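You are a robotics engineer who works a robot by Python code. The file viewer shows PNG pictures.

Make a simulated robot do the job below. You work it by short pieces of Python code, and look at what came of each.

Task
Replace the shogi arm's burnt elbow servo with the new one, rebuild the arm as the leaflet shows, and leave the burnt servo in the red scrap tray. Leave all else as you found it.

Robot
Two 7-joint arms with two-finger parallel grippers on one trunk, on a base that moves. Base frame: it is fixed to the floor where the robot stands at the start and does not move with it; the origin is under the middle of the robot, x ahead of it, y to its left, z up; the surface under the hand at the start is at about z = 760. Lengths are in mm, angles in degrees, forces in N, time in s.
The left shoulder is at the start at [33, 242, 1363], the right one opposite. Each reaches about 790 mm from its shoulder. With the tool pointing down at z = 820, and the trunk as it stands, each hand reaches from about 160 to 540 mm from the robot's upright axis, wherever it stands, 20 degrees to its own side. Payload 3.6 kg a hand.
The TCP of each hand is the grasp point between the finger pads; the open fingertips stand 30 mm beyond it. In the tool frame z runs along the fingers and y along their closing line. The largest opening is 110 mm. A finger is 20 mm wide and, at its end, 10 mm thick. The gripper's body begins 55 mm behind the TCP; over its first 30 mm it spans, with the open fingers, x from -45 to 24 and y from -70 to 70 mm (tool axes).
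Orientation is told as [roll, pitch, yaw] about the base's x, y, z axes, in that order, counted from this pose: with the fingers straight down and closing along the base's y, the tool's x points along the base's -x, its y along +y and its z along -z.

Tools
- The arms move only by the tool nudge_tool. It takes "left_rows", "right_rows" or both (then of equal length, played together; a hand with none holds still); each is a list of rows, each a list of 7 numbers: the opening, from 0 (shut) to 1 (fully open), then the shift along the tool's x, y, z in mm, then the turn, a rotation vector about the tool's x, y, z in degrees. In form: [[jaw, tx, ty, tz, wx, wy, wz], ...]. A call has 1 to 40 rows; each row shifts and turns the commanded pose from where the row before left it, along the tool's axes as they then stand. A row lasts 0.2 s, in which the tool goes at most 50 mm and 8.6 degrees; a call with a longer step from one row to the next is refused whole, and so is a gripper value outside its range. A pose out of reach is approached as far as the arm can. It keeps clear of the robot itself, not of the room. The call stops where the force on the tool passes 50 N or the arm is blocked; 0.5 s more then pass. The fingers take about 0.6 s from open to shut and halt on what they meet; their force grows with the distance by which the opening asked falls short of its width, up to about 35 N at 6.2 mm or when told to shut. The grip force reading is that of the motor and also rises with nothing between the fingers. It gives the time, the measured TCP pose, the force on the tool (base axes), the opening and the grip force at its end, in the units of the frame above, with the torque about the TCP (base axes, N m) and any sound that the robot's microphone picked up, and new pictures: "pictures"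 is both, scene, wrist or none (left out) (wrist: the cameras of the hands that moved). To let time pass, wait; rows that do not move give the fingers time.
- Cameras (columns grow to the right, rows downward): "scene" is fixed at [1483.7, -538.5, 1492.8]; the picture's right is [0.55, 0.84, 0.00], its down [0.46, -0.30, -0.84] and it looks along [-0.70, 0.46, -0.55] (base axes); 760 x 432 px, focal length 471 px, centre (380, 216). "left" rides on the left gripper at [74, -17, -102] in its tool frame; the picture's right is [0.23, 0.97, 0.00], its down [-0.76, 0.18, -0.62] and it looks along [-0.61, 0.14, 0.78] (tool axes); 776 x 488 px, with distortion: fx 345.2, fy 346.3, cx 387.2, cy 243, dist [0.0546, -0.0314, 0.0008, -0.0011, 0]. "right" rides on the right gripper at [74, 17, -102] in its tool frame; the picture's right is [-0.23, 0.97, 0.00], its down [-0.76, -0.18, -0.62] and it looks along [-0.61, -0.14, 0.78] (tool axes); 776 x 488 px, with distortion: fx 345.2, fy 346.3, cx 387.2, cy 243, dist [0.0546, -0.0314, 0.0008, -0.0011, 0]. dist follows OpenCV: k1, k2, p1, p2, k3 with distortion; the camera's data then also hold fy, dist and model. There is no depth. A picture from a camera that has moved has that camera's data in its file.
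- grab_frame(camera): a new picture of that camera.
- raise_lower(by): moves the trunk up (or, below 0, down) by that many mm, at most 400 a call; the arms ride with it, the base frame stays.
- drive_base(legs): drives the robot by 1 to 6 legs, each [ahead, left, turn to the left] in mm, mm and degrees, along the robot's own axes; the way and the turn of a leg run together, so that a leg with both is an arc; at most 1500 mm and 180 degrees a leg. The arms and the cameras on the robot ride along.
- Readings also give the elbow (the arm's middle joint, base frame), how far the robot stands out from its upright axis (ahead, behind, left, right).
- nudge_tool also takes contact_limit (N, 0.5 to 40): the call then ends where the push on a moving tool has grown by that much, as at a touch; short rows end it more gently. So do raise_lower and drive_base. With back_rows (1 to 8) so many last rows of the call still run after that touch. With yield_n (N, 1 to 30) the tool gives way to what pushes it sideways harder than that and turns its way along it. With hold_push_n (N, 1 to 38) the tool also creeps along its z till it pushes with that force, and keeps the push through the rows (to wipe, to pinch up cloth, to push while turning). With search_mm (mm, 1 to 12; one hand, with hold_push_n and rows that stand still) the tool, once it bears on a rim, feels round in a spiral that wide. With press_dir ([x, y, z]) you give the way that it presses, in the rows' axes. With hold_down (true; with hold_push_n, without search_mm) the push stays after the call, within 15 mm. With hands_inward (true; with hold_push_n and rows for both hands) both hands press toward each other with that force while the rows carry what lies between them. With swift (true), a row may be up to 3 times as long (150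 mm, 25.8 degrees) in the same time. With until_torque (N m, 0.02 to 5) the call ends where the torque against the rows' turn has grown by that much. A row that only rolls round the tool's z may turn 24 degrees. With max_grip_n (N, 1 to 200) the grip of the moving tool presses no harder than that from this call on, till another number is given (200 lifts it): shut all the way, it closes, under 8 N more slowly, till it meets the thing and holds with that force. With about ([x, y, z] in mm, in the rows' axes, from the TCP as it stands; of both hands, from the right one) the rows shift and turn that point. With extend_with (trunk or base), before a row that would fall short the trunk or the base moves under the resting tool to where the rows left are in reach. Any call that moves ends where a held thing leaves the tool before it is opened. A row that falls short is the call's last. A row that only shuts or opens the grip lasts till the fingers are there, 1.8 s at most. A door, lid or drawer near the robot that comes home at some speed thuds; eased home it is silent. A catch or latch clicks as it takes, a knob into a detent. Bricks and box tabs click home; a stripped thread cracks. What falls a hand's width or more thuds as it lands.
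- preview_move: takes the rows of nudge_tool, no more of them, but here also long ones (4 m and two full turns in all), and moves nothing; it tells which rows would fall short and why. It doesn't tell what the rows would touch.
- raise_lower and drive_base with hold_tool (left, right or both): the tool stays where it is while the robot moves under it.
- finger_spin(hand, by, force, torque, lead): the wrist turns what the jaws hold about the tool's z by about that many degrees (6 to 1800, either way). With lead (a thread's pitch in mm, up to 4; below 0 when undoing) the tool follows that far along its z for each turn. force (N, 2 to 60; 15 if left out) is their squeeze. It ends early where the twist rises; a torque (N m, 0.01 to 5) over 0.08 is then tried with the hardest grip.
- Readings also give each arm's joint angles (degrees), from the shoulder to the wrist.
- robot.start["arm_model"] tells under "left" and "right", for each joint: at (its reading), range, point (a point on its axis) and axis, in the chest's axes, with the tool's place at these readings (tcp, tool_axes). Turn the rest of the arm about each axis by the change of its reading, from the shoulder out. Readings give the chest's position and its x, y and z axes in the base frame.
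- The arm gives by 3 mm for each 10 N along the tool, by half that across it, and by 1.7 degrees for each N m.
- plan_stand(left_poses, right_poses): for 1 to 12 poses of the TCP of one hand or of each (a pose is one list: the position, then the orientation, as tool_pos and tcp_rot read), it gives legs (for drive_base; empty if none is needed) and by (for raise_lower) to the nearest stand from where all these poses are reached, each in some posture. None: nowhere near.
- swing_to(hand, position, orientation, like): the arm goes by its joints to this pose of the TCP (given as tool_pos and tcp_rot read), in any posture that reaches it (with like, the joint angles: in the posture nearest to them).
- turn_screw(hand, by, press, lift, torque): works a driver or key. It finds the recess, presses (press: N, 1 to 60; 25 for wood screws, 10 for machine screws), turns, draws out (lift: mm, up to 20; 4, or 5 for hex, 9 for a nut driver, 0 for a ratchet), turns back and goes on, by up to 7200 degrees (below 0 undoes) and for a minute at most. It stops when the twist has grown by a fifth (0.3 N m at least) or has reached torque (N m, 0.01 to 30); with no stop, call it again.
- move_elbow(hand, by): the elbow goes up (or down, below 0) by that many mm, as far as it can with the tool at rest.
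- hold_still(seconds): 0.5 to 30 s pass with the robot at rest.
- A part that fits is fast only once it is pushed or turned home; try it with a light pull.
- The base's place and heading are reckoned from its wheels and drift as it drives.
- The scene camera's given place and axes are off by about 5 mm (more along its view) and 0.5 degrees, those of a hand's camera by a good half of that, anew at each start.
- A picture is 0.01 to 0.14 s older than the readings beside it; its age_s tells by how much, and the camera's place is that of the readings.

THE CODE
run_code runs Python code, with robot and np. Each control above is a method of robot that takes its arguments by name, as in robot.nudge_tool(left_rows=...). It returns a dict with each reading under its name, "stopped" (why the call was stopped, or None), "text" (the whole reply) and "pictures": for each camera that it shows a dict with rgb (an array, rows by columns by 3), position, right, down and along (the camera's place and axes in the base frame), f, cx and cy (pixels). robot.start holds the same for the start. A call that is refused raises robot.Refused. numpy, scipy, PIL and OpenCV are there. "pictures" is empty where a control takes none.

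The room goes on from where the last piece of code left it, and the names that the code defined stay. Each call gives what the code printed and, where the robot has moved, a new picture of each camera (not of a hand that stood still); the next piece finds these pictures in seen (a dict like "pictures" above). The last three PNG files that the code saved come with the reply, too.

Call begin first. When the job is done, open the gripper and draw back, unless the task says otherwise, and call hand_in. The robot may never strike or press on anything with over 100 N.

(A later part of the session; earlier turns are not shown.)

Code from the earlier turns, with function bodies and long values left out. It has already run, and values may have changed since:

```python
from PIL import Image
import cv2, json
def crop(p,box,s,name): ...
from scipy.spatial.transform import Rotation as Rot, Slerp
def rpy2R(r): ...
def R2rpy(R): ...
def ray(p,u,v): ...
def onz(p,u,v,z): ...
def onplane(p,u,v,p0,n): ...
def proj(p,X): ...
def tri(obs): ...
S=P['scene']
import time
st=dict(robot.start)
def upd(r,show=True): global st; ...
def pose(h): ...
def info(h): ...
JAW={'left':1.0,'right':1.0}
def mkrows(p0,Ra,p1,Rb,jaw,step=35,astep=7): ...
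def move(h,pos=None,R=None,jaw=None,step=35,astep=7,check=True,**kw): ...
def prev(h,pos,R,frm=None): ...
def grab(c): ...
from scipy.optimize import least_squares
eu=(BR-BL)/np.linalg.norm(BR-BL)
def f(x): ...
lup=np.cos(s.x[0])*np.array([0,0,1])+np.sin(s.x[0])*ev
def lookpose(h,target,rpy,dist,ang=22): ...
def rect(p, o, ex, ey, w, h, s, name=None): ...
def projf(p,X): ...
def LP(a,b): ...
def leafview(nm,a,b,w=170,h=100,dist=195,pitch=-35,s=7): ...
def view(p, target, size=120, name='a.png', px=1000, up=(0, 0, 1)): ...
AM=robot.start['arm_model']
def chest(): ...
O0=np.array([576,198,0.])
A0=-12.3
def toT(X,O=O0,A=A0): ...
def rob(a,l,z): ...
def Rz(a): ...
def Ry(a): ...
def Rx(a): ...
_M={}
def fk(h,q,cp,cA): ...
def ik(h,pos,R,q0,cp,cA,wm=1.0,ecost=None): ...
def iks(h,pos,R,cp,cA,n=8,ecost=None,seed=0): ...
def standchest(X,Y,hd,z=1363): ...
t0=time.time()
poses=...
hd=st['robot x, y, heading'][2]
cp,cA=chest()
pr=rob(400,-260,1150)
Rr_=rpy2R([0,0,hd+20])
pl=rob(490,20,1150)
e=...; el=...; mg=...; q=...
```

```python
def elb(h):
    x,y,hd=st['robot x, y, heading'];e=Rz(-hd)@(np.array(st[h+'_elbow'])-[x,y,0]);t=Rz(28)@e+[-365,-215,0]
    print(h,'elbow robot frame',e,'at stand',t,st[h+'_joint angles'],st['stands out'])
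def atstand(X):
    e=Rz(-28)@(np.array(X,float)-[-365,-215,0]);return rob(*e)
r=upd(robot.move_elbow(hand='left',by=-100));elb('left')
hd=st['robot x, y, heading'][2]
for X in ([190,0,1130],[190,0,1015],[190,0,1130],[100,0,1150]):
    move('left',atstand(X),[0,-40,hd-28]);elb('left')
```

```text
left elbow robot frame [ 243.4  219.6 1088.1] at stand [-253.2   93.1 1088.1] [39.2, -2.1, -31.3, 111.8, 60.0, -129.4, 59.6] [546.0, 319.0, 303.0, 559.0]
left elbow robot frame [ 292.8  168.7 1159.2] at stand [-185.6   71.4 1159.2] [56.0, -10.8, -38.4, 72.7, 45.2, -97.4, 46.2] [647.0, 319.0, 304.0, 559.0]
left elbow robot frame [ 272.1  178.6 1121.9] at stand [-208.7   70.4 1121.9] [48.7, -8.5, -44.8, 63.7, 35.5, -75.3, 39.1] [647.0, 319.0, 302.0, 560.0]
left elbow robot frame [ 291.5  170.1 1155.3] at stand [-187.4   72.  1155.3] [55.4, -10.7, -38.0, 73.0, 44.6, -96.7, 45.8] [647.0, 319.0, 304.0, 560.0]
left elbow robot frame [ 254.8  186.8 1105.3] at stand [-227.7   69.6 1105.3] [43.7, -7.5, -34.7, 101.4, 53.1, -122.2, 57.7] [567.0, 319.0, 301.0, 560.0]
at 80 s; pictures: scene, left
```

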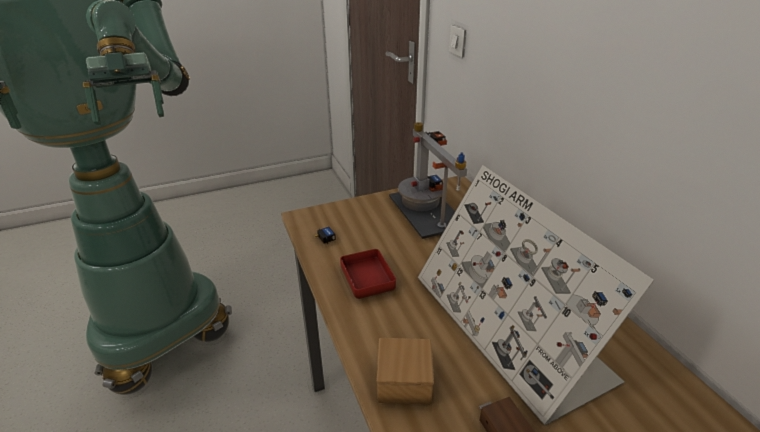

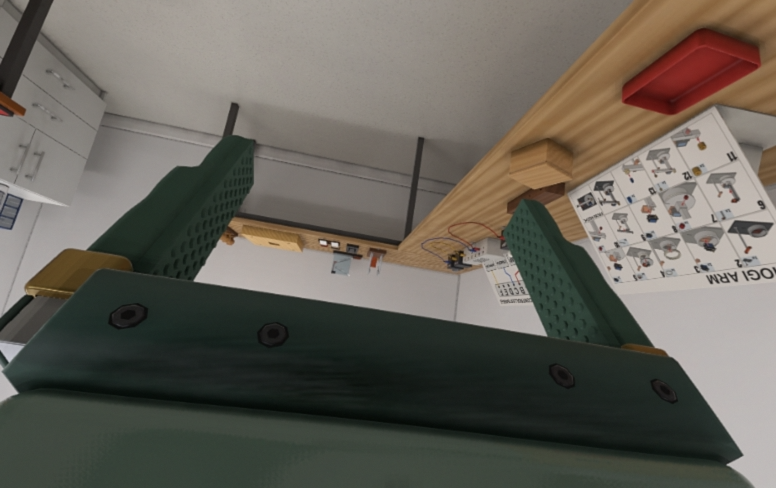

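```python
p=grab('right');print('corner',onz(p,693,192,760),'leg',onz(p,535,96,0), onz(p,775,262,760))
p=seen['left'];print('edge',onz(p,637,0,760),onz(p,399,245,760))
print(st['robot x, y, heading'])
def fromT(X,O=O0,A=A0): return Rz(A)@np.array(X,float)+O
def drive_to(xy,hd=None,**kw):
    x,y,h=st['robot x, y, heading'];d=Rz(-h)@np.array([xy[0]-x,xy[1]-y,0])
    r=upd(robot.drive_base(legs=[[float(d[0]),float(d[1]),0]],**kw))
    print(st['robot x, y, heading']);return r
drive_to(fromT([-520,-300,0]));
```

```text
corner [ 382.8 -188.8  760. ] leg [ 440.2 -149.3    0. ] [435.7  86.9 760. ]
edge [ 660.2 -236.7  760. ] [2250.3 -574.4  760. ]
[-90.5, -571.8, 14.3]
[0.4, 2.4, 15.1]
at 84 s; pictures: scene, right, left
```

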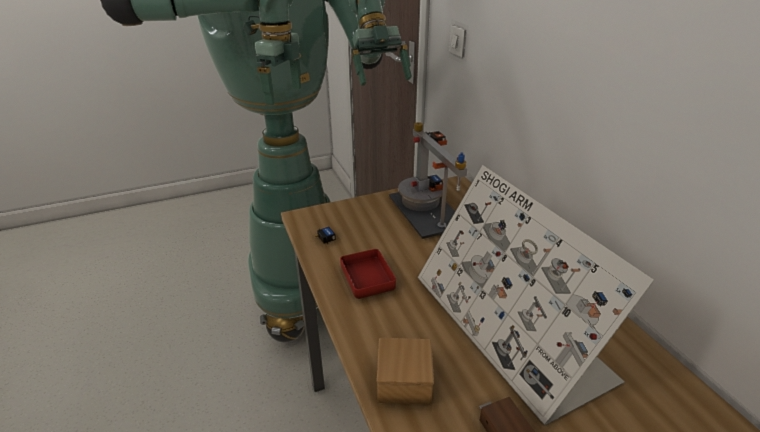

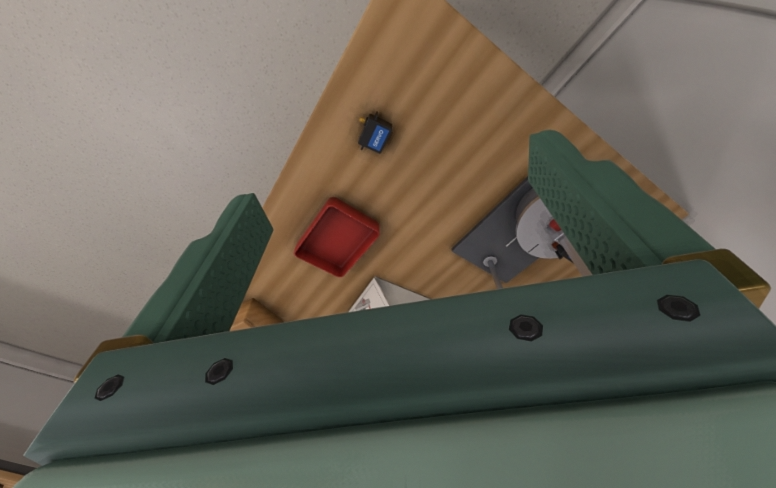

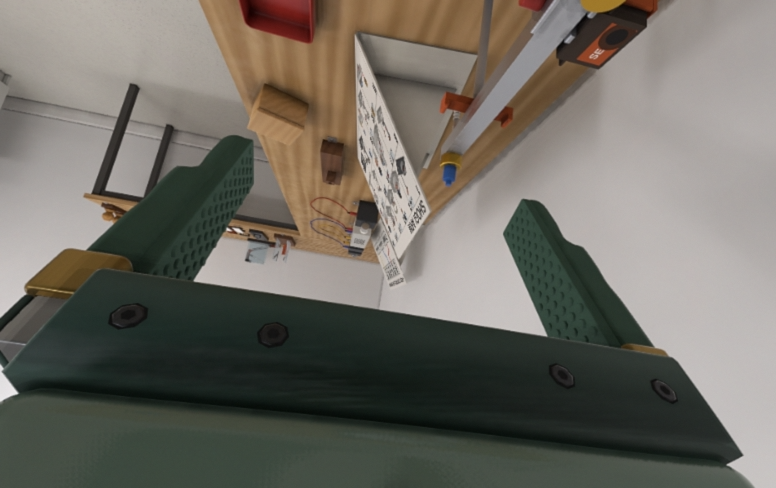

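```python
p=seen['right']
a=onz(p,451,250,766);print('plate corner',a,'was 725,102', 'servo',onz(p,376,134,778),'table corner',onz(p,689,215,760),'was 501,433','edges',onz(p,371,0,760),onz(p,232,325,760),onz(p,447,0,760))
print('cap',onplane(seen['left'],451,185,[0,0,1025],[0,0,1]))
print(toT(a),toT(onz(p,689,215,760)),toT(onz(p,447,0,760)))
```

```text
plate corner [718.9  78.7 766. ] was 725,102 servo [ 563.  -126.7  778. ] table corner [506.  414.5 760. ] was 501,433 edges [ 425.1 -185.1  760. ] [1096.5 -267.6  760. ] [ 392.3 -103.5  760. ]
cap [ 749.   140.9 1025. ]
[165.  -86.1 766. ] [-114.5  196.6  760. ] [-115.2 -333.7  760. ]
at 84 s; pictures: none, as the robot has not moved
```

```python
O1=np.array([573,178,0.])
r=drive_to(fromT([-365,-215,0],O1),contact_limit=8);print(r['text'])
print(toT(st['left_elbow'],O1),toT(st['left_tool_pos'],O1),toT(st['right_tool_pos'],O1))
```

```text
[166.2, 45.5, 15.0]
t: 87.5
left_tool_pos: [674.9, 145.4, 1149.7]
left_tcp_rot: [-0.3, -39.8, -12.8]
left_force: [0.4, 0.4, 0.1]
left_torque: [0.0, -0.01, -0.01]
left_finger_gap: 110.1
left_grip_force: 0.1
left_joint angles: [43.7, -7.6, -34.8, 101.2, 52.9, -122.3, 57.7]
left_elbow: [372.4, 290.2, 1106.2]
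right_tool_pos: [626.3, -106.8, 1149.8]
right_tcp_rot: [0.1, -0.1, 35.0]
right_force: [0.0, -0.6, 0.1]
right_torque: [0.03, 0.02, 0.02]
right_finger_gap: 110.1
right_grip_force: 0.1
right_joint angles: [97.9, 59.0, -92.5, 117.3, 128.3, -109.9, 73.6]
right_elbow: [514.6, -374.8, 1337.9]
trunk travel left (down, up): [-437.0, 326.0]
robot x, y, heading: [166.2, 45.5, 15.0]
stands out: [567.0, 322.0, 301.0, 560.0]
chest position: [190.1, 49.0, 1324.0]
chest axes: [[0.9646, 0.2579, -0.0541], [-0.2583, 0.9661, 0.0004], [0.0523, 0.0136, 0.9985]]
[-219.9   66.9 1106.2] [ 106.5  -10.1 1149.7] [ 112.7 -266.9 1149.8]
at 88 s; pictures: scene, right, left
```

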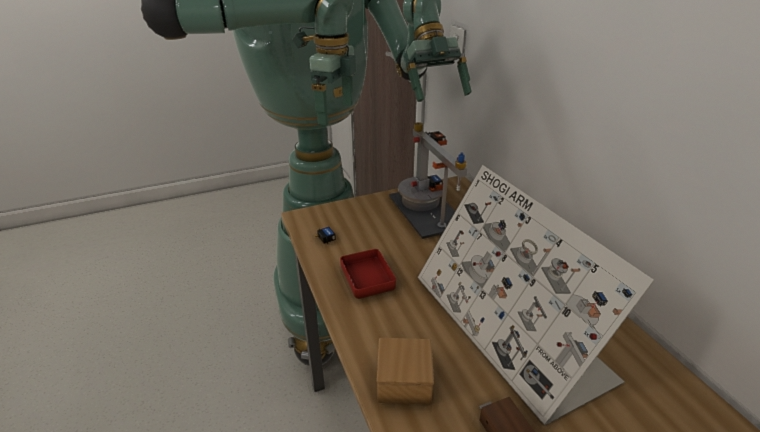

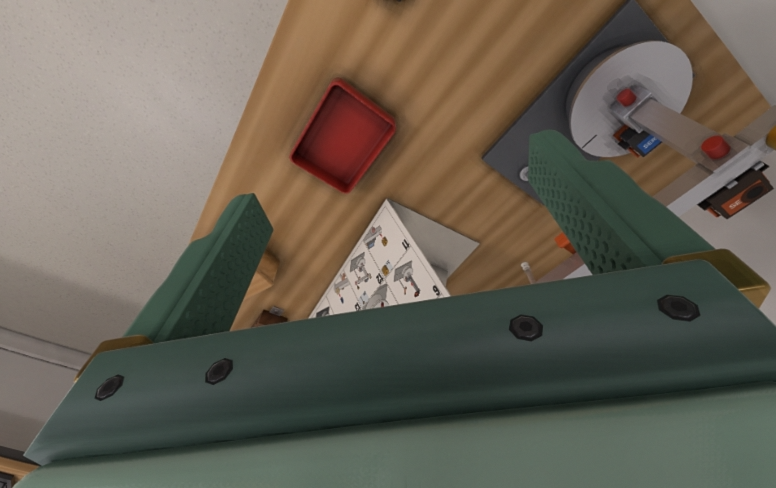

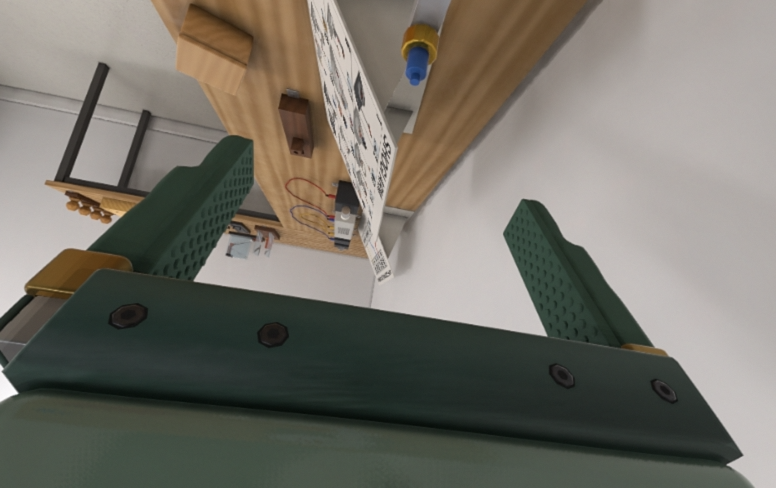

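```python
O=O1.copy();A=A0
def T2B(X): return Rz(A)@np.array(X,float)+O
def B2T(X): return Rz(-A)@(np.array(X,float)-O)
def RT(r): return Rz(A)@(r if np.shape(r)==(3,3) else rpy2R(r))
def poseT(h):
    p,R=pose(h);return B2T(p),Rz(-A)@R
def inf(h):
    p,R=poseT(h)
    print(h,'T pos',p,'rot',R2rpy(R),'F',Rz(-A)@st[h+'_force'],'Tq',np.round(Rz(-A)@st[h+'_torque']*1000),'gap',st[h+'_finger_gap'],'grip',st[h+'_grip_force'],'el',np.round(B2T(st[h+'_elbow'])),'q',np.round(st[h+'_joint angles']).astype(int))
def canreach(h,pos,R):
    p0,Ra=pose(h);rows=mkrows(p0,Ra,T2B(pos),RT(R),JAW[h],35,7)
    t=robot.preview_move(**{h+'_rows':rows[:40]})['text']
    ok='every row' in t
    if not ok: print('NOT OK',pos,t)
    return ok
def mT(h,pos=None,R=None,check=True,**kw):
    p,Rc=poseT(h)
    if pos is None: pos=p
    if R is None: R=Rc
    if check and not canreach(h,pos,R): raise RuntimeError('unreachable')
    return move(h,T2B(pos),RT(R),**kw)
def camT(p):
    q=dict(p);q['position']=B2T(p['position'])
    for k in ('right','down','along'): q[k]=Rz(-A)@np.array(p[k])
    return q
cp,cA=chest()
for X,rp in (([0,60,1400],[0,-60,0]),([50,70,1420],[0,-50,0]),([-60,60,1380],[0,-75,0])):
    q,e,el,mg=ik('left',T2B(X),RT(rp),np.array(st['left_joint angles']),cp,cA,ecost=lambda e:max(0,B2T(e)[1]-80)*0.1);print(q,e,B2T(el),mg,canreach('left',X,rp))
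```

```text
[  70.2    5.5  -21.8  125.3  109.5 -164.   102.3] 1.652010903999064 [-184.7  169.7 1226.9] 7.389644451905042e-13 True
[  79.6    2.7  -23.   104.9  112.1 -164.    98.2] 1.2134891353768553 [-166.4  161.  1276.4] 2.842170943040401e-14 True
NOT OK [-60, 60, 1380] left hand would fall short: row 9 (row 9: joint 4 at its end (1 is at the shoulder); short by 33.0 mm and 4.0 degrees; the last pose is in reach with the trunk moved by -50.0 mm; with extend_with the robot looks for a place from which the rows are in reach)
[  55.    -3.5  -12.3  144.    95.5 -164.    87.6] 13.118574705965939 [-195.5  113.9 1153.8] 2.842170943040401e-14 False
at 88 s; pictures: scene
```

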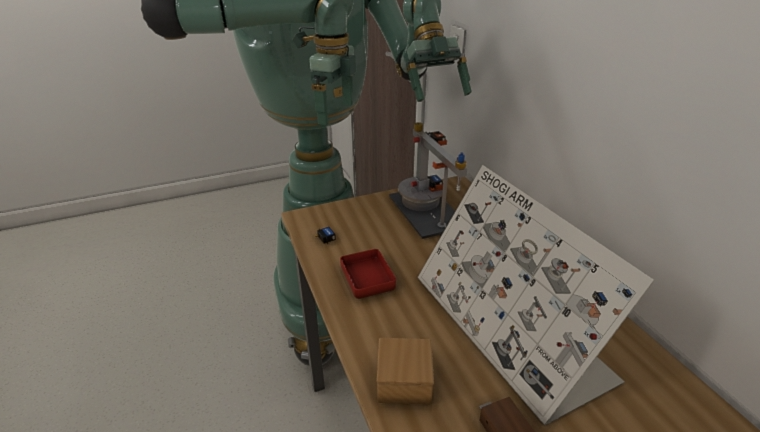

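```python
LPARK=([190,70,1410],[0,-45,0])
for X,rp in (([190,0,1180],[0,-40,0]),([200,40,1300],[0,-42,0]),LPARK):
    mT('left',X,rp);inf('left')
print(st['chest position'])
```

```text
left T pos [ 186.8    1.5 1178.6] rot [  0.2 -39.9  -0.4] F [-0.2 -0.5  0.3] Tq [ -6. -22. -20.] gap 110.1 grip 0.0 el [-169.   72. 1173.] q [  59  -12  -34   77   50 -108   49]
left T pos [ 201.2   39.9 1301.2] rot [ -0.3 -42.    0.4] F [-0.1 -0.5  0.7] Tq [ 18. -37. -10.] gap 110.1 grip 0.1 el [-143.   78. 1256.] q [  75  -13  -24   68   57 -116   48]
left T pos [ 186.9   69.4 1410.7] rot [ -0.1 -45.1   0.1] F [-0.2  0.5  1.1] Tq [40. 50. 10.] gap 110.1 grip 0.0 el [-138.   84. 1330.] q [  89  -13  -16   62   63 -123   48]
[188.7, 49.2, 1323.5]
at 92 s; pictures: scene, left
```

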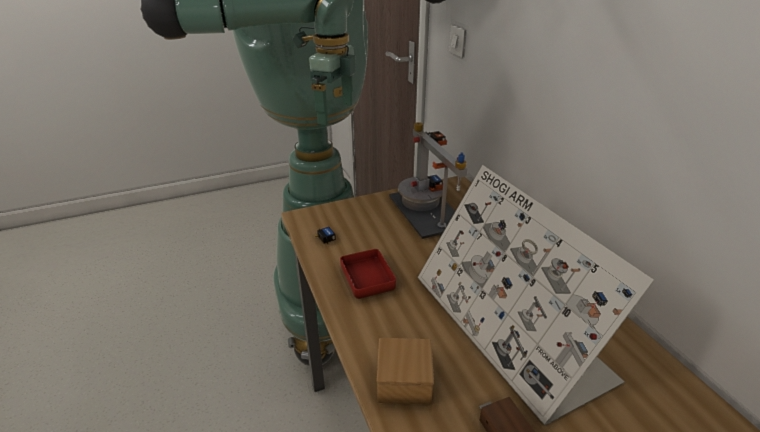

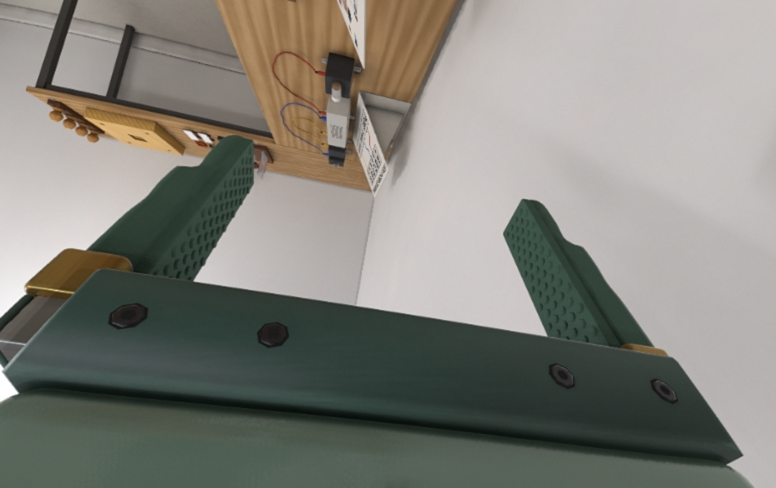

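```python
V={}
def snap(h,name):
    r=robot.grab_frame(camera=h);p=r['pictures'][h]
    if h+'_tool_pos' in r: upd(r)
    q=camT(p)
    if h!='scene':
        q['tp'],q['tR']=poseT(h);q['gap']=st[h+'_finger_gap'];q['hand']=h
    V[name]=q;return q
def mosaic(ims,name,cols=2):
    h=max(i.shape[0] for i in ims);w=max(i.shape[1] for i in ims);rows=(len(ims)+cols-1)//cols
    M=np.zeros((rows*h,cols*w,3),np.uint8)
    for k,i in enumerate(ims): M[k//cols*h:k//cols*h+i.shape[0],k%cols*w:k%cols*w+i.shape[1]]=i
    Image.fromarray(M).save(name)
for nm,X,rp in (('r0',[10,-120,1130],[0,0,80]),('r1',[10,10,1085],[0,0,90]),('r2',[20,70,1085],[0,0,80]),('r3',[10,-50,1060],[0,-30,90])):
    mT('right',X,rp);robot.hold_still(seconds=0.5);snap('right',nm);inf('right')
mosaic([V[k]['rgb'] for k in ('r0','r1','r2','r3')],'a.png')
print(robot.grab_frame(camera='right').keys())
```

```text
right T pos [   9.3 -118.2 1128.6] rot [-0.1  0.5 80.1] F [ 0.5 -0.3  0.5] Tq [-12.   8.   0.] gap 110.1 grip 0.2 el [  93. -399. 1324.] q [  94   29  -92  114  125 -108   67]
right T pos [  10.4    9.2 1086.2] rot [ 0.1  0.  90. ] F [ 0.3 -0.1 -0.1] Tq [-20.  -4.   0.] gap 110.1 grip 0.1 el [  61. -275. 1286.] q [  86    6  -90   84  118 -108   50]
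right T pos [  21.7   69.5 1086.5] rot [ 0.4 -0.2 79.9] F [-0.6  0.2 -0.6] Tq [ 0.  0. 10.] gap 110.1 grip 0.1 el [  25. -222. 1289.] q [  86   -6  -89   63  118 -107   50]
right T pos [   8.9  -49.3 1058.1] rot [ -0.7 -30.2  90.4] F [ 0.7  0.4 -0.5] Tq [-16.  27. -10.] gap 110.1 grip 0.0 el [  72. -429. 1208.] q [ 68  33 -81 117  81 -78  42]
dict_keys(['stopped', 'text', 'taken', 'pictures'])
at 99 s; pictures: scene, right, a.png
```

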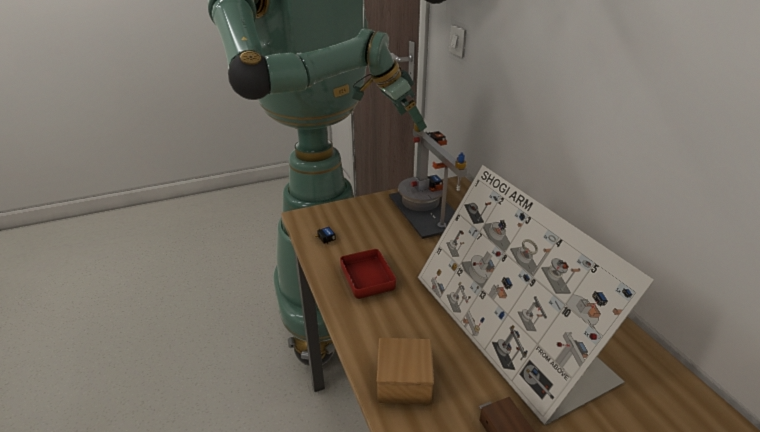

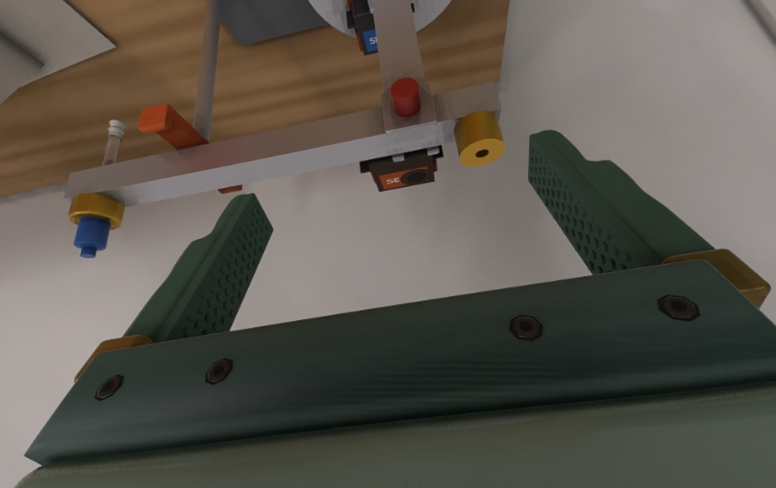

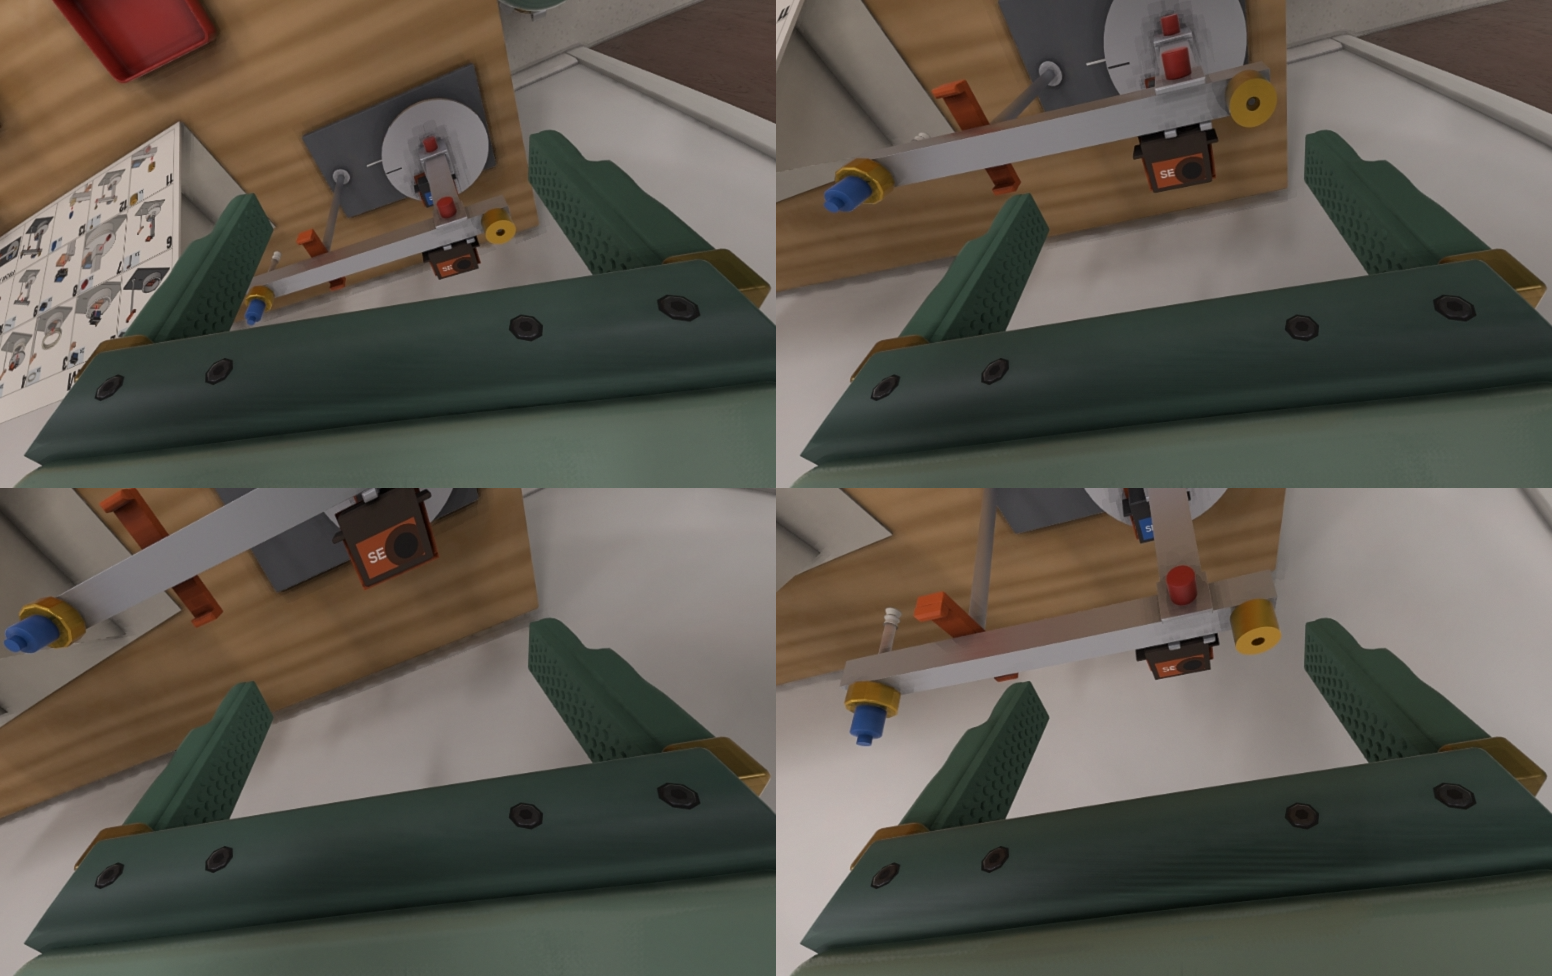

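```python
def camR(q): return np.stack([q['right'],q['down'],q['along']],1)
for k in ('r0','r1','r2','r3'):
    q=V[k];print(k,np.round(q['tR'].T@(q['position']-q['tp']),2).tolist(),np.round(Rot.from_matrix(q['tR'].T@camR(q)).as_euler('xyz',degrees=True),2).tolist())
for i in range(3):
    r=upd(robot.hold_still(seconds=0.5));p=grab('right');print(r['right_tool_pos'],r['right_tcp_rot'],p['position'],np.array(p['along']).tolist(),r['chest position'],r['right_force'])
for i in range(4):
    r=upd(robot.nudge_tool(right_rows=[[1,0,0,-1,0,0,0]]));p=grab('right');print(r['right_tool_pos'],r['right_tcp_rot'],p['position'],np.array(p['along']).tolist(),r['chest position'],r['right_joint angles'])
```

```text
r0 [74.15, 16.26, -103.29] [-38.62, 0.19, 103.21]
r1 [72.09, 16.29, -103.07] [-38.86, -0.06, 103.36]
r2 [71.93, 17.87, -104.03] [-38.79, -0.12, 103.08]
r3 [71.52, 16.27, -102.46] [-38.38, 0.04, 103.25]
[572.7, 127.2, 1058.6] [-0.6, -30.1, 78.0] [ 530.7   20.6 1110.6] [0.337, 0.8649, -0.372] [187.5, 49.8, 1325.0] [-0.2, 0.9, 0.3]
[572.7, 127.1, 1058.6] [-0.6, -30.1, 78.0] [ 530.7   20.5 1110.6] [0.3369, 0.865, -0.372] [187.5, 49.7, 1325.0] [0.4, -0.5, -0.7]
[572.7, 127.1, 1058.5] [-0.6, -30.1, 78.0] [ 530.7   20.5 1110.6] [0.3369, 0.8649, -0.372] [187.4, 49.7, 1325.0] [-1.2, -0.1, 0.5]
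[572.7, 126.8, 1058.0] [-0.6, -30.1, 78.0] [ 531.8   19.3 1111.2] [0.3368, 0.8661, -0.3695] [187.4, 49.7, 1325.0] [67.9, 33.1, -80.8, 116.5, 81.0, -78.3, 41.8]
[571.2, 128.0, 1058.9] [-0.6, -30.1, 78.0] [ 531.3   20.6 1112. ] [0.3369, 0.8653, -0.3712] [187.4, 49.7, 1325.0] [68.0, 33.0, -80.8, 116.5, 81.2, -78.5, 41.9]
[570.9, 126.9, 1060.2] [-0.6, -30.1, 78.0] [ 529.9   19.  1113. ] [0.3356, 0.8657, -0.3715] [187.4, 49.7, 1325.0] [68.1, 33.2, -80.8, 116.8, 81.3, -78.6, 42.1]
[571.6, 126.6, 1061.4] [-0.6, -30.1, 78.0] [ 531.1   18.2 1114.8] [0.3359, 0.8656, -0.3714] [187.5, 49.7, 1325.0] [68.3, 33.2, -80.7, 116.9, 81.5, -78.7, 42.2]
at 103 s; pictures: scene, right
```

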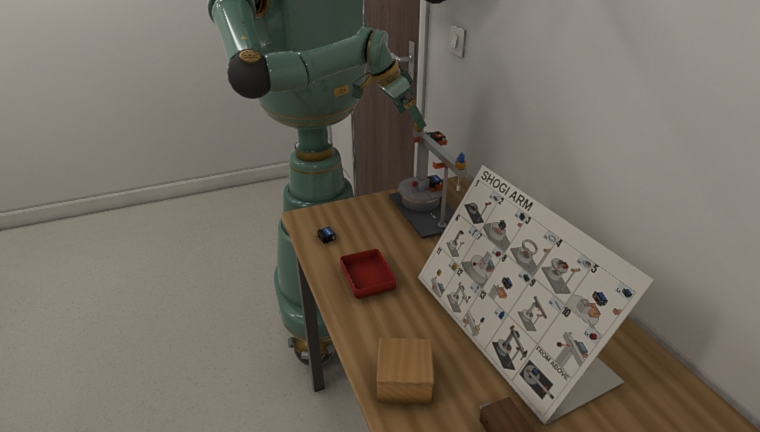

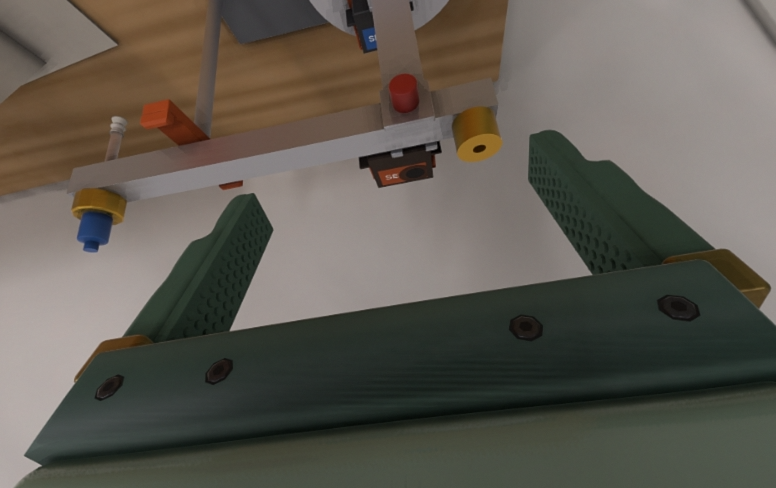

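```python
np.set_printoptions(precision=2,suppress=True)
CMD={h:list(poseT(h)) for h in ('left','right')};LOG={'left':[],'right':[]};BROKEN={'left':False,'right':False}
def resid(h):
    p,R=poseT(h);return np.r_[p-CMD[h][0],np.degrees(Rot.from_matrix(R@CMD[h][1].T).as_rotvec())]
def go(h,pos=None,R=None,jaw=None,step=30,astep=6,check=True,settle=1,**kw):
    p0,Ra=CMD[h]
    p1=p0 if pos is None else np.array(pos,float)
    Rb=Ra if R is None else (R if np.shape(R)==(3,3) else rpy2R(R))
    if jaw is not None: JAW[h]=float(jaw)
    rows=mkrows(p0,Ra,p1,Rb,JAW[h],step,astep)
    if check and (np.linalg.norm(p1-p0)>25 or len(rows)>3):
        t=robot.preview_move(**{h+'_rows':mkrows(p0,Ra,p1,Rb,JAW[h],35,7)[:40]})['text']
        if 'every row' not in t: raise RuntimeError('unreachable '+str(p1)+t)
    rows+= [[JAW[h],0,0,0,0,0,0]]*settle
    for i in range(0,len(rows),40):
        r=upd(robot.nudge_tool(**{h+'_rows':rows[i:i+40]},**kw))
        if r['stopped'] or 'out of reach' in r['text']:
            CMD[h]=list(poseT(h));BROKEN[h]=True;print('CHAIN BROKEN',r['text']);
            if 'contact_limit' in kw: return r
            raise RuntimeError('stopped')
    CMD[h]=[p1.copy(),Rb.copy()];LOG[h].append(resid(h))
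    return r
def rel(h,d,**kw): return go(h,CMD[h][0]+np.array(d,float),**kw)
def anchor(h,n=10,amp=1.5,apply=True):
    p0,R0_=CMD[h][0].copy(),CMD[h][1].copy();rs=[]
    for i in range(n):
        s=(-1)**i
        go(h,p0+[0,0,amp*(1+s)],Rz(0.6*s)@R0_,check=False);rs.append(resid(h))
    go(h,p0,R0_,check=False)
    rs=np.array(rs);m=rs.mean(0);print('anchor mean',m,'sd',rs.std(0))
    if apply:
        CMD[h]=[p0+m[:3],Rot.from_rotvec(np.radians(m[3:])).as_matrix()@R0_];BROKEN[h]=False
    return m
def snap(h,name):
    q=camT(grab(h))
    if h!='scene':
        q['tp'],q['tR']=CMD[h][0].copy(),CMD[h][1].copy();q['gap']=st[h+'_finger_gap'];q['hand']=h;q['res']=resid(h)
        q['q']=np.array(st[h+'_joint angles']);q['rep']=(q['position'].copy(),camR(q))
    V[name]=q;return q
def inf(h):
    p,R=CMD[h]
    print(h,'cmd',p,np.round(R2rpy(R),1),'res',np.round(resid(h),1),'F',np.round(Rz(-A)@st[h+'_force'],1),'Tq',np.round(Rz(-A)@st[h+'_torque']*1000),'gap',st[h+'_finger_gap'],'grip',st[h+'_grip_force'],'el',np.round(B2T(st[h+'_elbow'])),'q',np.round(st[h+'_joint angles']).astype(int))
def shift(a,b,box):
    x0,y0,x1,y1=box
    g=lambda q:cv2.GaussianBlur(cv2.cvtColor(np.ascontiguousarray(q['rgb']),cv2.COLOR_RGB2GRAY).astype(np.float32),(0,0),0.8)[y0:y1,x0:x1]
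    W=np.eye(2,3,dtype=np.float32)
    cc,W=cv2.findTransformECC(g(a),g(b),W,cv2.MOTION_TRANSLATION,(3,200,1e-6),None,1)
    return W[:,2],cc
go('right',[10,0,1085],[0,0,90]);anchor('right',14)
go('right',[10,0,1085],[0,0,90]);snap('right','t0');inf('right')
for i,(X,rp) in enumerate((([10,0,1130],[0,0,90]),([60,-250,1050],[0,0,60]),([100,-20,1100],[0,0,10]))):
    go('right',X,rp);inf('right')
    go('right',[10,0,1130],[0,0,90]);go('right',[10,0,1085],[0,0,90]);snap('right','t1');inf('right')
    print(shift(V['t0'],V['t1'],(340,30,520,210)))
```

```text
anchor mean [-1.05  0.14  0.51 -0.13  0.1   0.04] sd [0.62 0.65 0.61 0.13 0.14 0.13]
right cmd [  10.    0. 1085.] [ 0.  0. 90.] res [ 0.5  0.6 -0.4  0.  -0.3  0. ] F [-0.2  0.6  0.1] Tq [ 38. -33.  10.] gap 110.1 grip 0.0 el [  62. -283. 1290.] q [  87    8  -92   87  118 -105   50]
right cmd [  10.    0. 1130.] [ 0.  0. 90.] res [-1.7 -0.  -1.1  0.  -0.3  0. ] F [0.8 0.1 0.1] Tq [33. 38. 20.] gap 110.1 grip 0.1 el [  65. -283. 1324.] q [  93    8  -91   88  125 -108   52]
right cmd [  10.    0. 1085.] [ 0.  0. 90.] res [-1.5  1.1 -1.  -0.  -0.2  0. ] F [ 0.3 -0.  -0.3] Tq [  4. -20.  20.] gap 110.1 grip 0.0 el [  62. -282. 1293.] q [  88    8  -92   87  118 -105   50]
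(array([-1.29, -0.37], dtype=float32), 0.9867605879840238)
right cmd [  60. -250. 1050.] [ 0.  0. 60.] res [-0.   0.8 -1.2  0.   0.   0.3] F [-0.6 -0.1 -0.4] Tq [22. -6. 10.] gap 110.1 grip 0.0 el [  65. -536. 1290.] q [ 84  55 -97 124 108 -97  66]
right cmd [  10.    0. 1085.] [ 0.  0. 90.] res [ 1.2 -0.3 -1.2  0.2 -0.  -0.1] F [-0.3 -0.2  0. ] Tq [-15. -24. -40.] gap 110.1 grip 0.0 el [  62. -285. 1293.] q [  88    8  -92   87  118 -105   50]
(array([1.77, 0.47], dtype=float32), 0.9841440830438847)
right cmd [ 100.  -20. 1100.] [ 0.  0. 10.] res [ 0.5 -0.7 -0.4 -0.1  0.1  0.1] F [-0.2 -0.9 -0.3] Tq [ 27.  16. -10.] gap 110.1 grip 0.0 el [  77. -304. 1334.] q [  96   12 -101   76  125  -97  110]
right cmd [  10.    0. 1085.] [ 0.  0. 90.] res [-1.2  0.1  0.2  0.3  0.1  0.1] F [ 0.6 -0.6 -0.5] Tq [ -9.  39. -10.] gap 110.1 grip 0.1 el [  64. -287. 1286.] q [  86    8  -90   87  117 -107   50]
(array([-1.52,  0.78], dtype=float32), 0.9942741894116273)
at 131 s; pictures: scene, right
```

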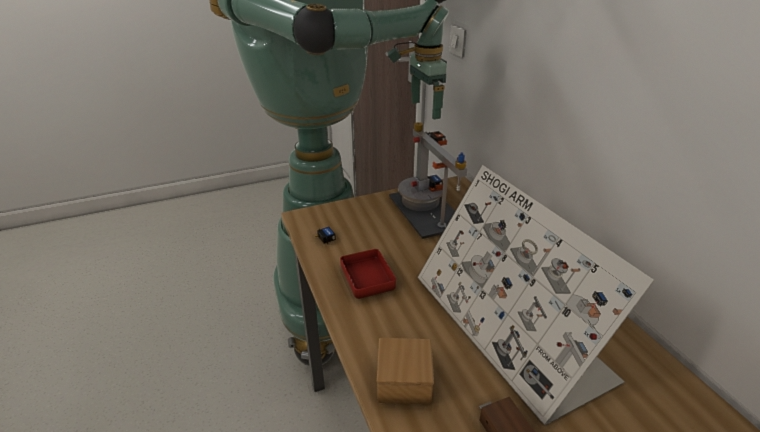

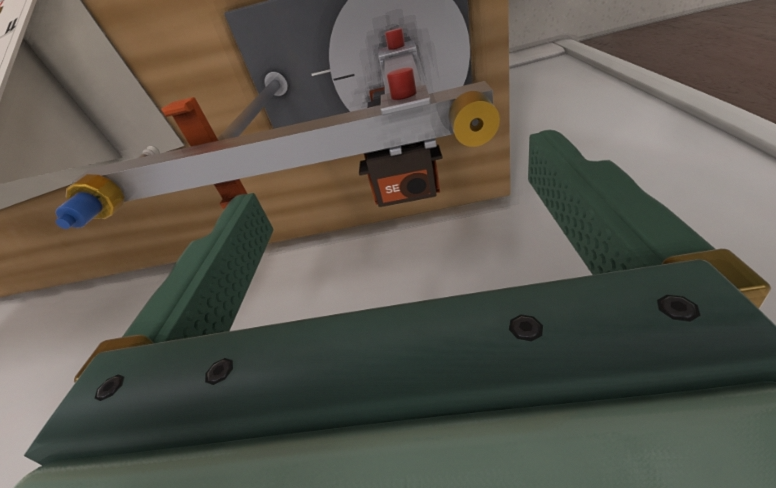

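```python
snap('right','t0')
for ax in (0,1):
  for d in (0,0.5,0.5,0.5,0.5,-0.5,-0.5,-0.5,-0.5):
    v=np.zeros(3);v[ax]=d
    rel('right',v,settle=2);snap('right','t1');print(CMD['right'][0],shift(V['t0'],V['t1'],(340,30,520,210))[0])
robot.hold_still(seconds=3);snap('right','t1');print(shift(V['t0'],V['t1'],(340,30,520,210))[0])
```

```text
[  10.    0. 1085.] [ 0.22 -0.32]
[  10.5    0.  1085. ] [ 1.45 -0.9 ]
[  11.    0. 1085.] [ 1.75 -1.48]
[  11.5    0.  1085. ] [ 1.8  -1.43]
[  12.    0. 1085.] [ 1.77 -1.41]
[  11.5    0.  1085. ] [ 2.61 -0.79]
[  11.    0. 1085.] [1.78 0.03]
[  10.5    0.  1085. ] [ 1.12 -1.03]
[  10.    0. 1085.] [ 1.07 -0.98]
[  10.    0. 1085.] [ 1.09 -0.95]
[  10.     0.5 1085. ] [ 0.47 -1.51]
[  10.    1. 1085.] [-0.45 -2.58]
[  10.     1.5 1085. ] [-0.41 -2.55]
[  10.    2. 1085.] [-0.38 -2.55]
[  10.     1.5 1085. ] [ 0.46 -2.81]
[  10.    1. 1085.] [ 0.49 -2.07]
[  10.     0.5 1085. ] [ 1.09 -0.81]
[  10.    0. 1085.] [ 0.99 -0.59]
[ 1.41 -0.21]
at 147 s; pictures: scene
```

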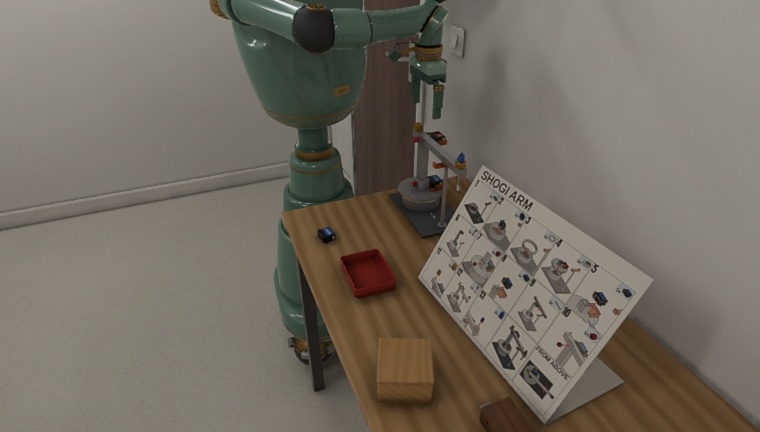

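```python
go('right',[10,-150,1130],[0,0,80])
go('right',[60,-230,950],[0,0,60])
ims=[]
def tool2T(q,X): return (q['tR']@np.atleast_2d(X).T).T+q['tp']
MOUNT={}
for h,sy in (('right',1),('left',-1)):
    pp=robot.start['pictures'][h]
    r_=np.array([-0.227*sy,0.974,0]);a_=np.array([-0.6073,-0.1415*sy,0.7818]);a_/=np.linalg.norm(a_);r_-=a_*(r_@a_);r_/=np.linalg.norm(r_)
    MOUNT[h]=[np.array([74,17*sy,-102.]),np.stack([r_,np.cross(a_,r_),a_],1)]
def toolcam(h,rgb=None):
    q=dict(robot.start['pictures'][h]);q['position']=MOUNT[h][0];q['right'],q['down'],q['along']=MOUNT[h][1].T;q['rgb']=rgb;return q
def zoom(rgb,c,half=30,s=8,marks=(),gain=1.0):
    x0,y0=int(round(c[0]))-half,int(round(c[1]))-half
    M=np.array([[s,0,-(x0)*s],[0,s,-(y0)*s]],float)
    im=cv2.warpAffine(np.ascontiguousarray(rgb),M,(2*half*s,2*half*s),flags=cv2.INTER_CUBIC)
    im=np.clip(im.astype(float)*gain,0,255).astype(np.uint8)
    for m in marks:
        cv2.drawMarker(im,(int(round((m[0]-x0)*s)),int(round((m[1]-y0)*s))),(255,0,0),cv2.MARKER_CROSS,10,1)
    cv2.putText(im,'%d,%d x%d'%(x0,y0,s),(4,14),cv2.FONT_HERSHEY_SIMPLEX,0.5,(255,255,0),1)
    return im
for j in (1.0,0.55,0.15):
    go('right',jaw=j,settle=5);q=snap('right','g%d'%(j*100));g=q['gap'];print(g)
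    for sy in (-1,1):
        uv=projf(toolcam('right'),[[10,sy*g/2,30],[-10,sy*g/2,30]]);print(uv.ravel())
        ims.append(zoom(q['rgb'],uv.mean(0),35,7,uv,1.5))
mosaic([ims[i] for i in (0,2,4,1,3,5)],'a.png',3)
```

```text
110.1
[259.94 195.36 279.24 231.23]
[518.63 139.89 518.25 184.2 ]
60.0
[314.34 184.01 329.75 221.41]
[454.38 154.   459.23 195.94]
16.0
[363.83 173.54 375.62 212.44]
[401.08 165.56 410.06 205.66]
at 155 s; pictures: scene, right, a.png
```

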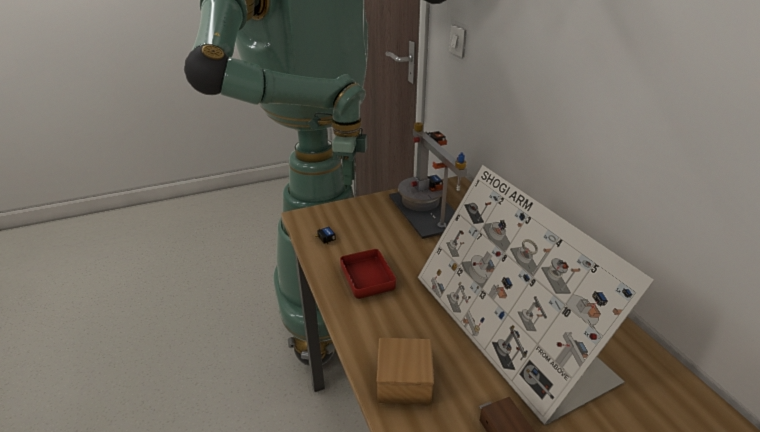

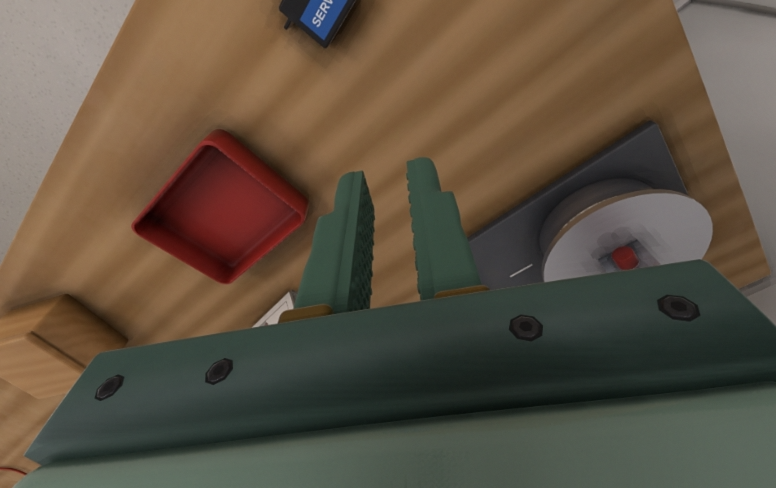

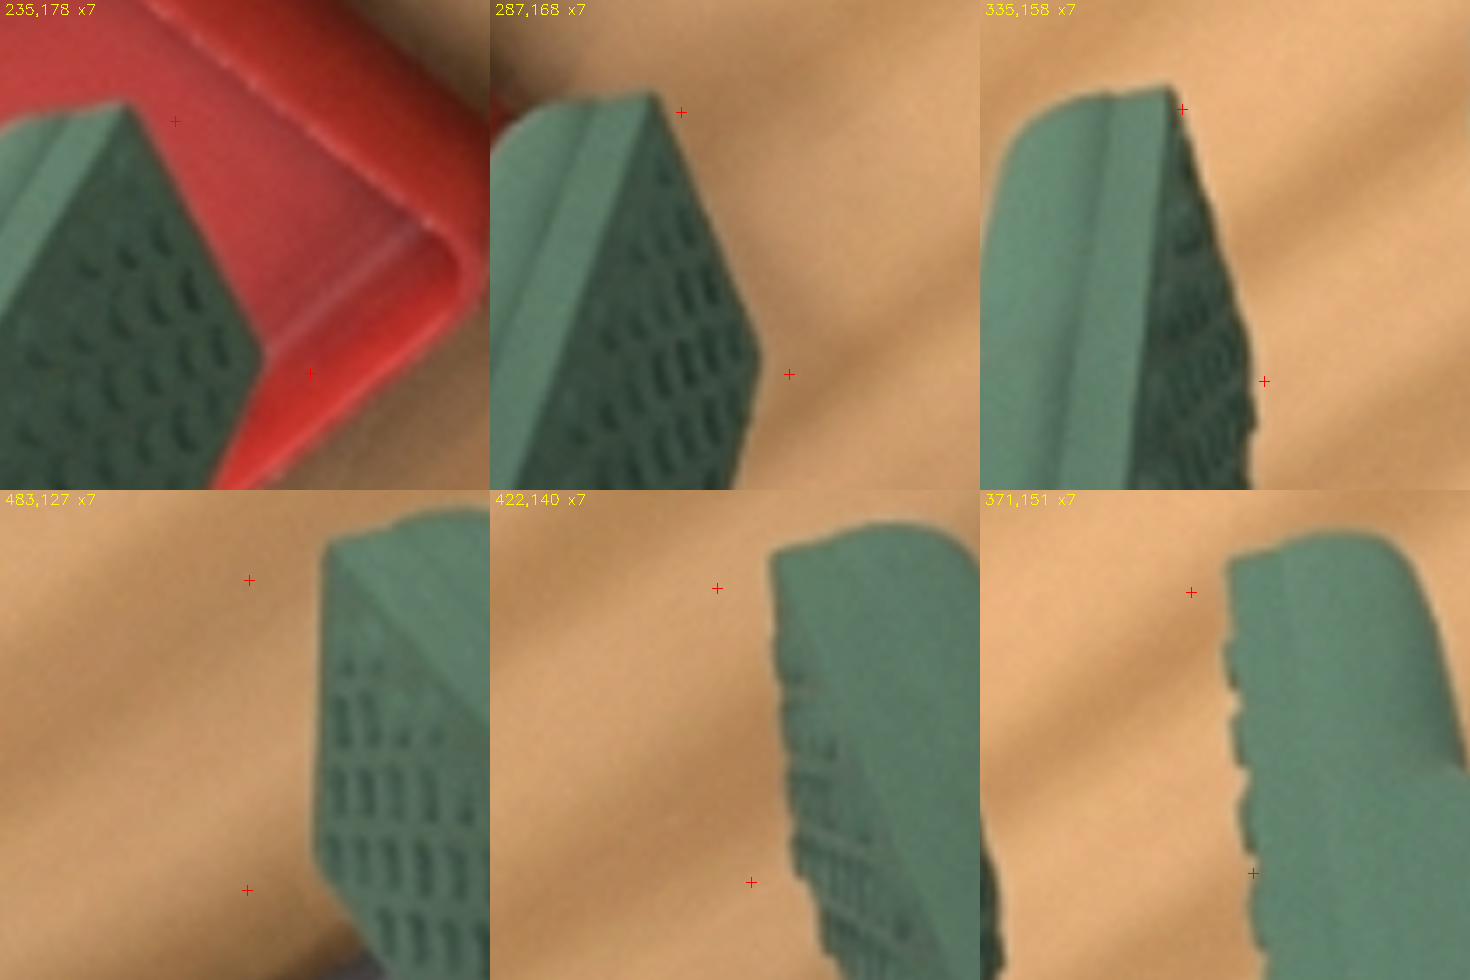

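```python
FOBS={'right':[(110.1,1,-1,253.0,192.3),(110.1,-1,-1,273.1,228.7),(110.1,1,1,529.4,134.6),(110.1,-1,1,527.7,180.6),(60,1,-1,310.6,180.9),(60,-1,-1,326,219.1),(60,1,1,461.9,149.0),(16,1,-1,362.3,170.3),(16,1,1,406.3,160.7)]}
q=V['r0'];bl=onz(q,180,122,761);print('leaflet BL',bl)
eU=Rz(-A)@eu;lU=Rz(-A)@lup;lN=np.cross(eU,lU);print(eU,lU,lN)
Tg=bl+eU*90+lU*130
go('right',jaw=1,settle=3)
cands=[]
cp,cA=chest()
for yaw,pit,spin,dist in [(50,-25,0,300),(50,-25,35,260),(75,-30,30,250),(85,-45,0,270),(80,-20,-10,240),(60,-50,-20,270),(40,-40,-30,290),(55,-10,-35,270),(45,0,0,280),(70,-5,25,270),(65,-35,55,270),(65,-30,0,230),(70,-35,-45,260),(60,-25,10,380)]:
    R=rpy2R([0,pit,yaw]);d=R@np.array([-0.4,-0.09,0.912]);R=Rot.from_rotvec(d/np.linalg.norm(d)*np.radians(spin)).as_matrix()@R
    pp,RR=lookpose('right',Tg,R,dist,24)
    pts=np.array([pp+RR@np.array(v) for v in ([10,70,30],[10,-70,30],[-10,70,30],[-10,-70,30],[-45,70,-55],[-45,-70,-55],[100,17,-90])])
    qq,e,el,mg=ik('right',T2B(pp),RT(RR),np.array(st['right_joint angles']),cp,cA)
    print(yaw,pit,spin,pp,'leaf clear %.0f'%((pts-bl)@lN).min(),'zmin %.0f'%pts[:,2].min(),'ymax %.0f'%pts[:,1].max(),'ik %.1f mg %.0f'%(e,mg))
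    cands.append((pp,RR))
```

```text
leaflet BL [ 300.79 -145.57  761.  ]
[0.99 0.11 0.  ] [-0.05  0.49  0.87] [ 0.09 -0.87  0.49]
50 -25 0 [ 302.28 -152.13 1011.12] leaf clear 61 zmin 980 ymax -90 ik 0.0 mg 58
50 -25 35 [ 331.67 -146.15  979.54] leaf clear 49 zmin 920 ymax -71 ik 0.0 mg 44
75 -30 30 [ 366.99 -160.55  966.64] leaf clear 69 zmin 910 ymax -101 ik 33.1 mg 9
85 -45 0 [ 364.5  -196.6   953.11] leaf clear 102 zmin 925 ymax -162 ik 17.3 mg 9
80 -20 -10 [ 363.17 -128.77  977.12] leaf clear 56 zmin 937 ymax -100 ik 18.2 mg 9
60 -50 -20 [ 302.41 -176.85  941.71] leaf clear 50 zmin 893 ymax -125 ik 0.0 mg 66
40 -40 -30 [ 263.95 -140.49  971.03] leaf clear 24 zmin 913 ymax -81 ik 0.0 mg 57
55 -10 -35 [ 329.49 -105.81 1008.45] leaf clear 47 zmin 958 ymax -56 ik 0.0 mg 30
45 0 0 [ 350.98  -92.02 1027.92] leaf clear 22 zmin 998 ymax -11 ik 50.6 mg 9
70 -5 25 [ 369.32 -120.45 1013.94] leaf clear 47 zmin 969 ymax -53 ik 56.4 mg 9
65 -35 55 [ 344.09 -186.24  960.86] leaf clear 94 zmin 889 ymax -119 ik 6.4 mg 9
65 -30 0 [ 350.4  -132.81  959.2 ] leaf clear 32 zmin 928 ymax -82 ik 0.0 mg 25
70 -35 -45 [ 321.93 -158.55  963.7 ] leaf clear 67 zmin 897 ymax -128 ik 0.0 mg 60
60 -25 10 [ 284.79 -216.37 1063.28] leaf clear 145 zmin 1023 ymax -156 ik 0.0 mg 63
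at 157 s; pictures: scene, right
```

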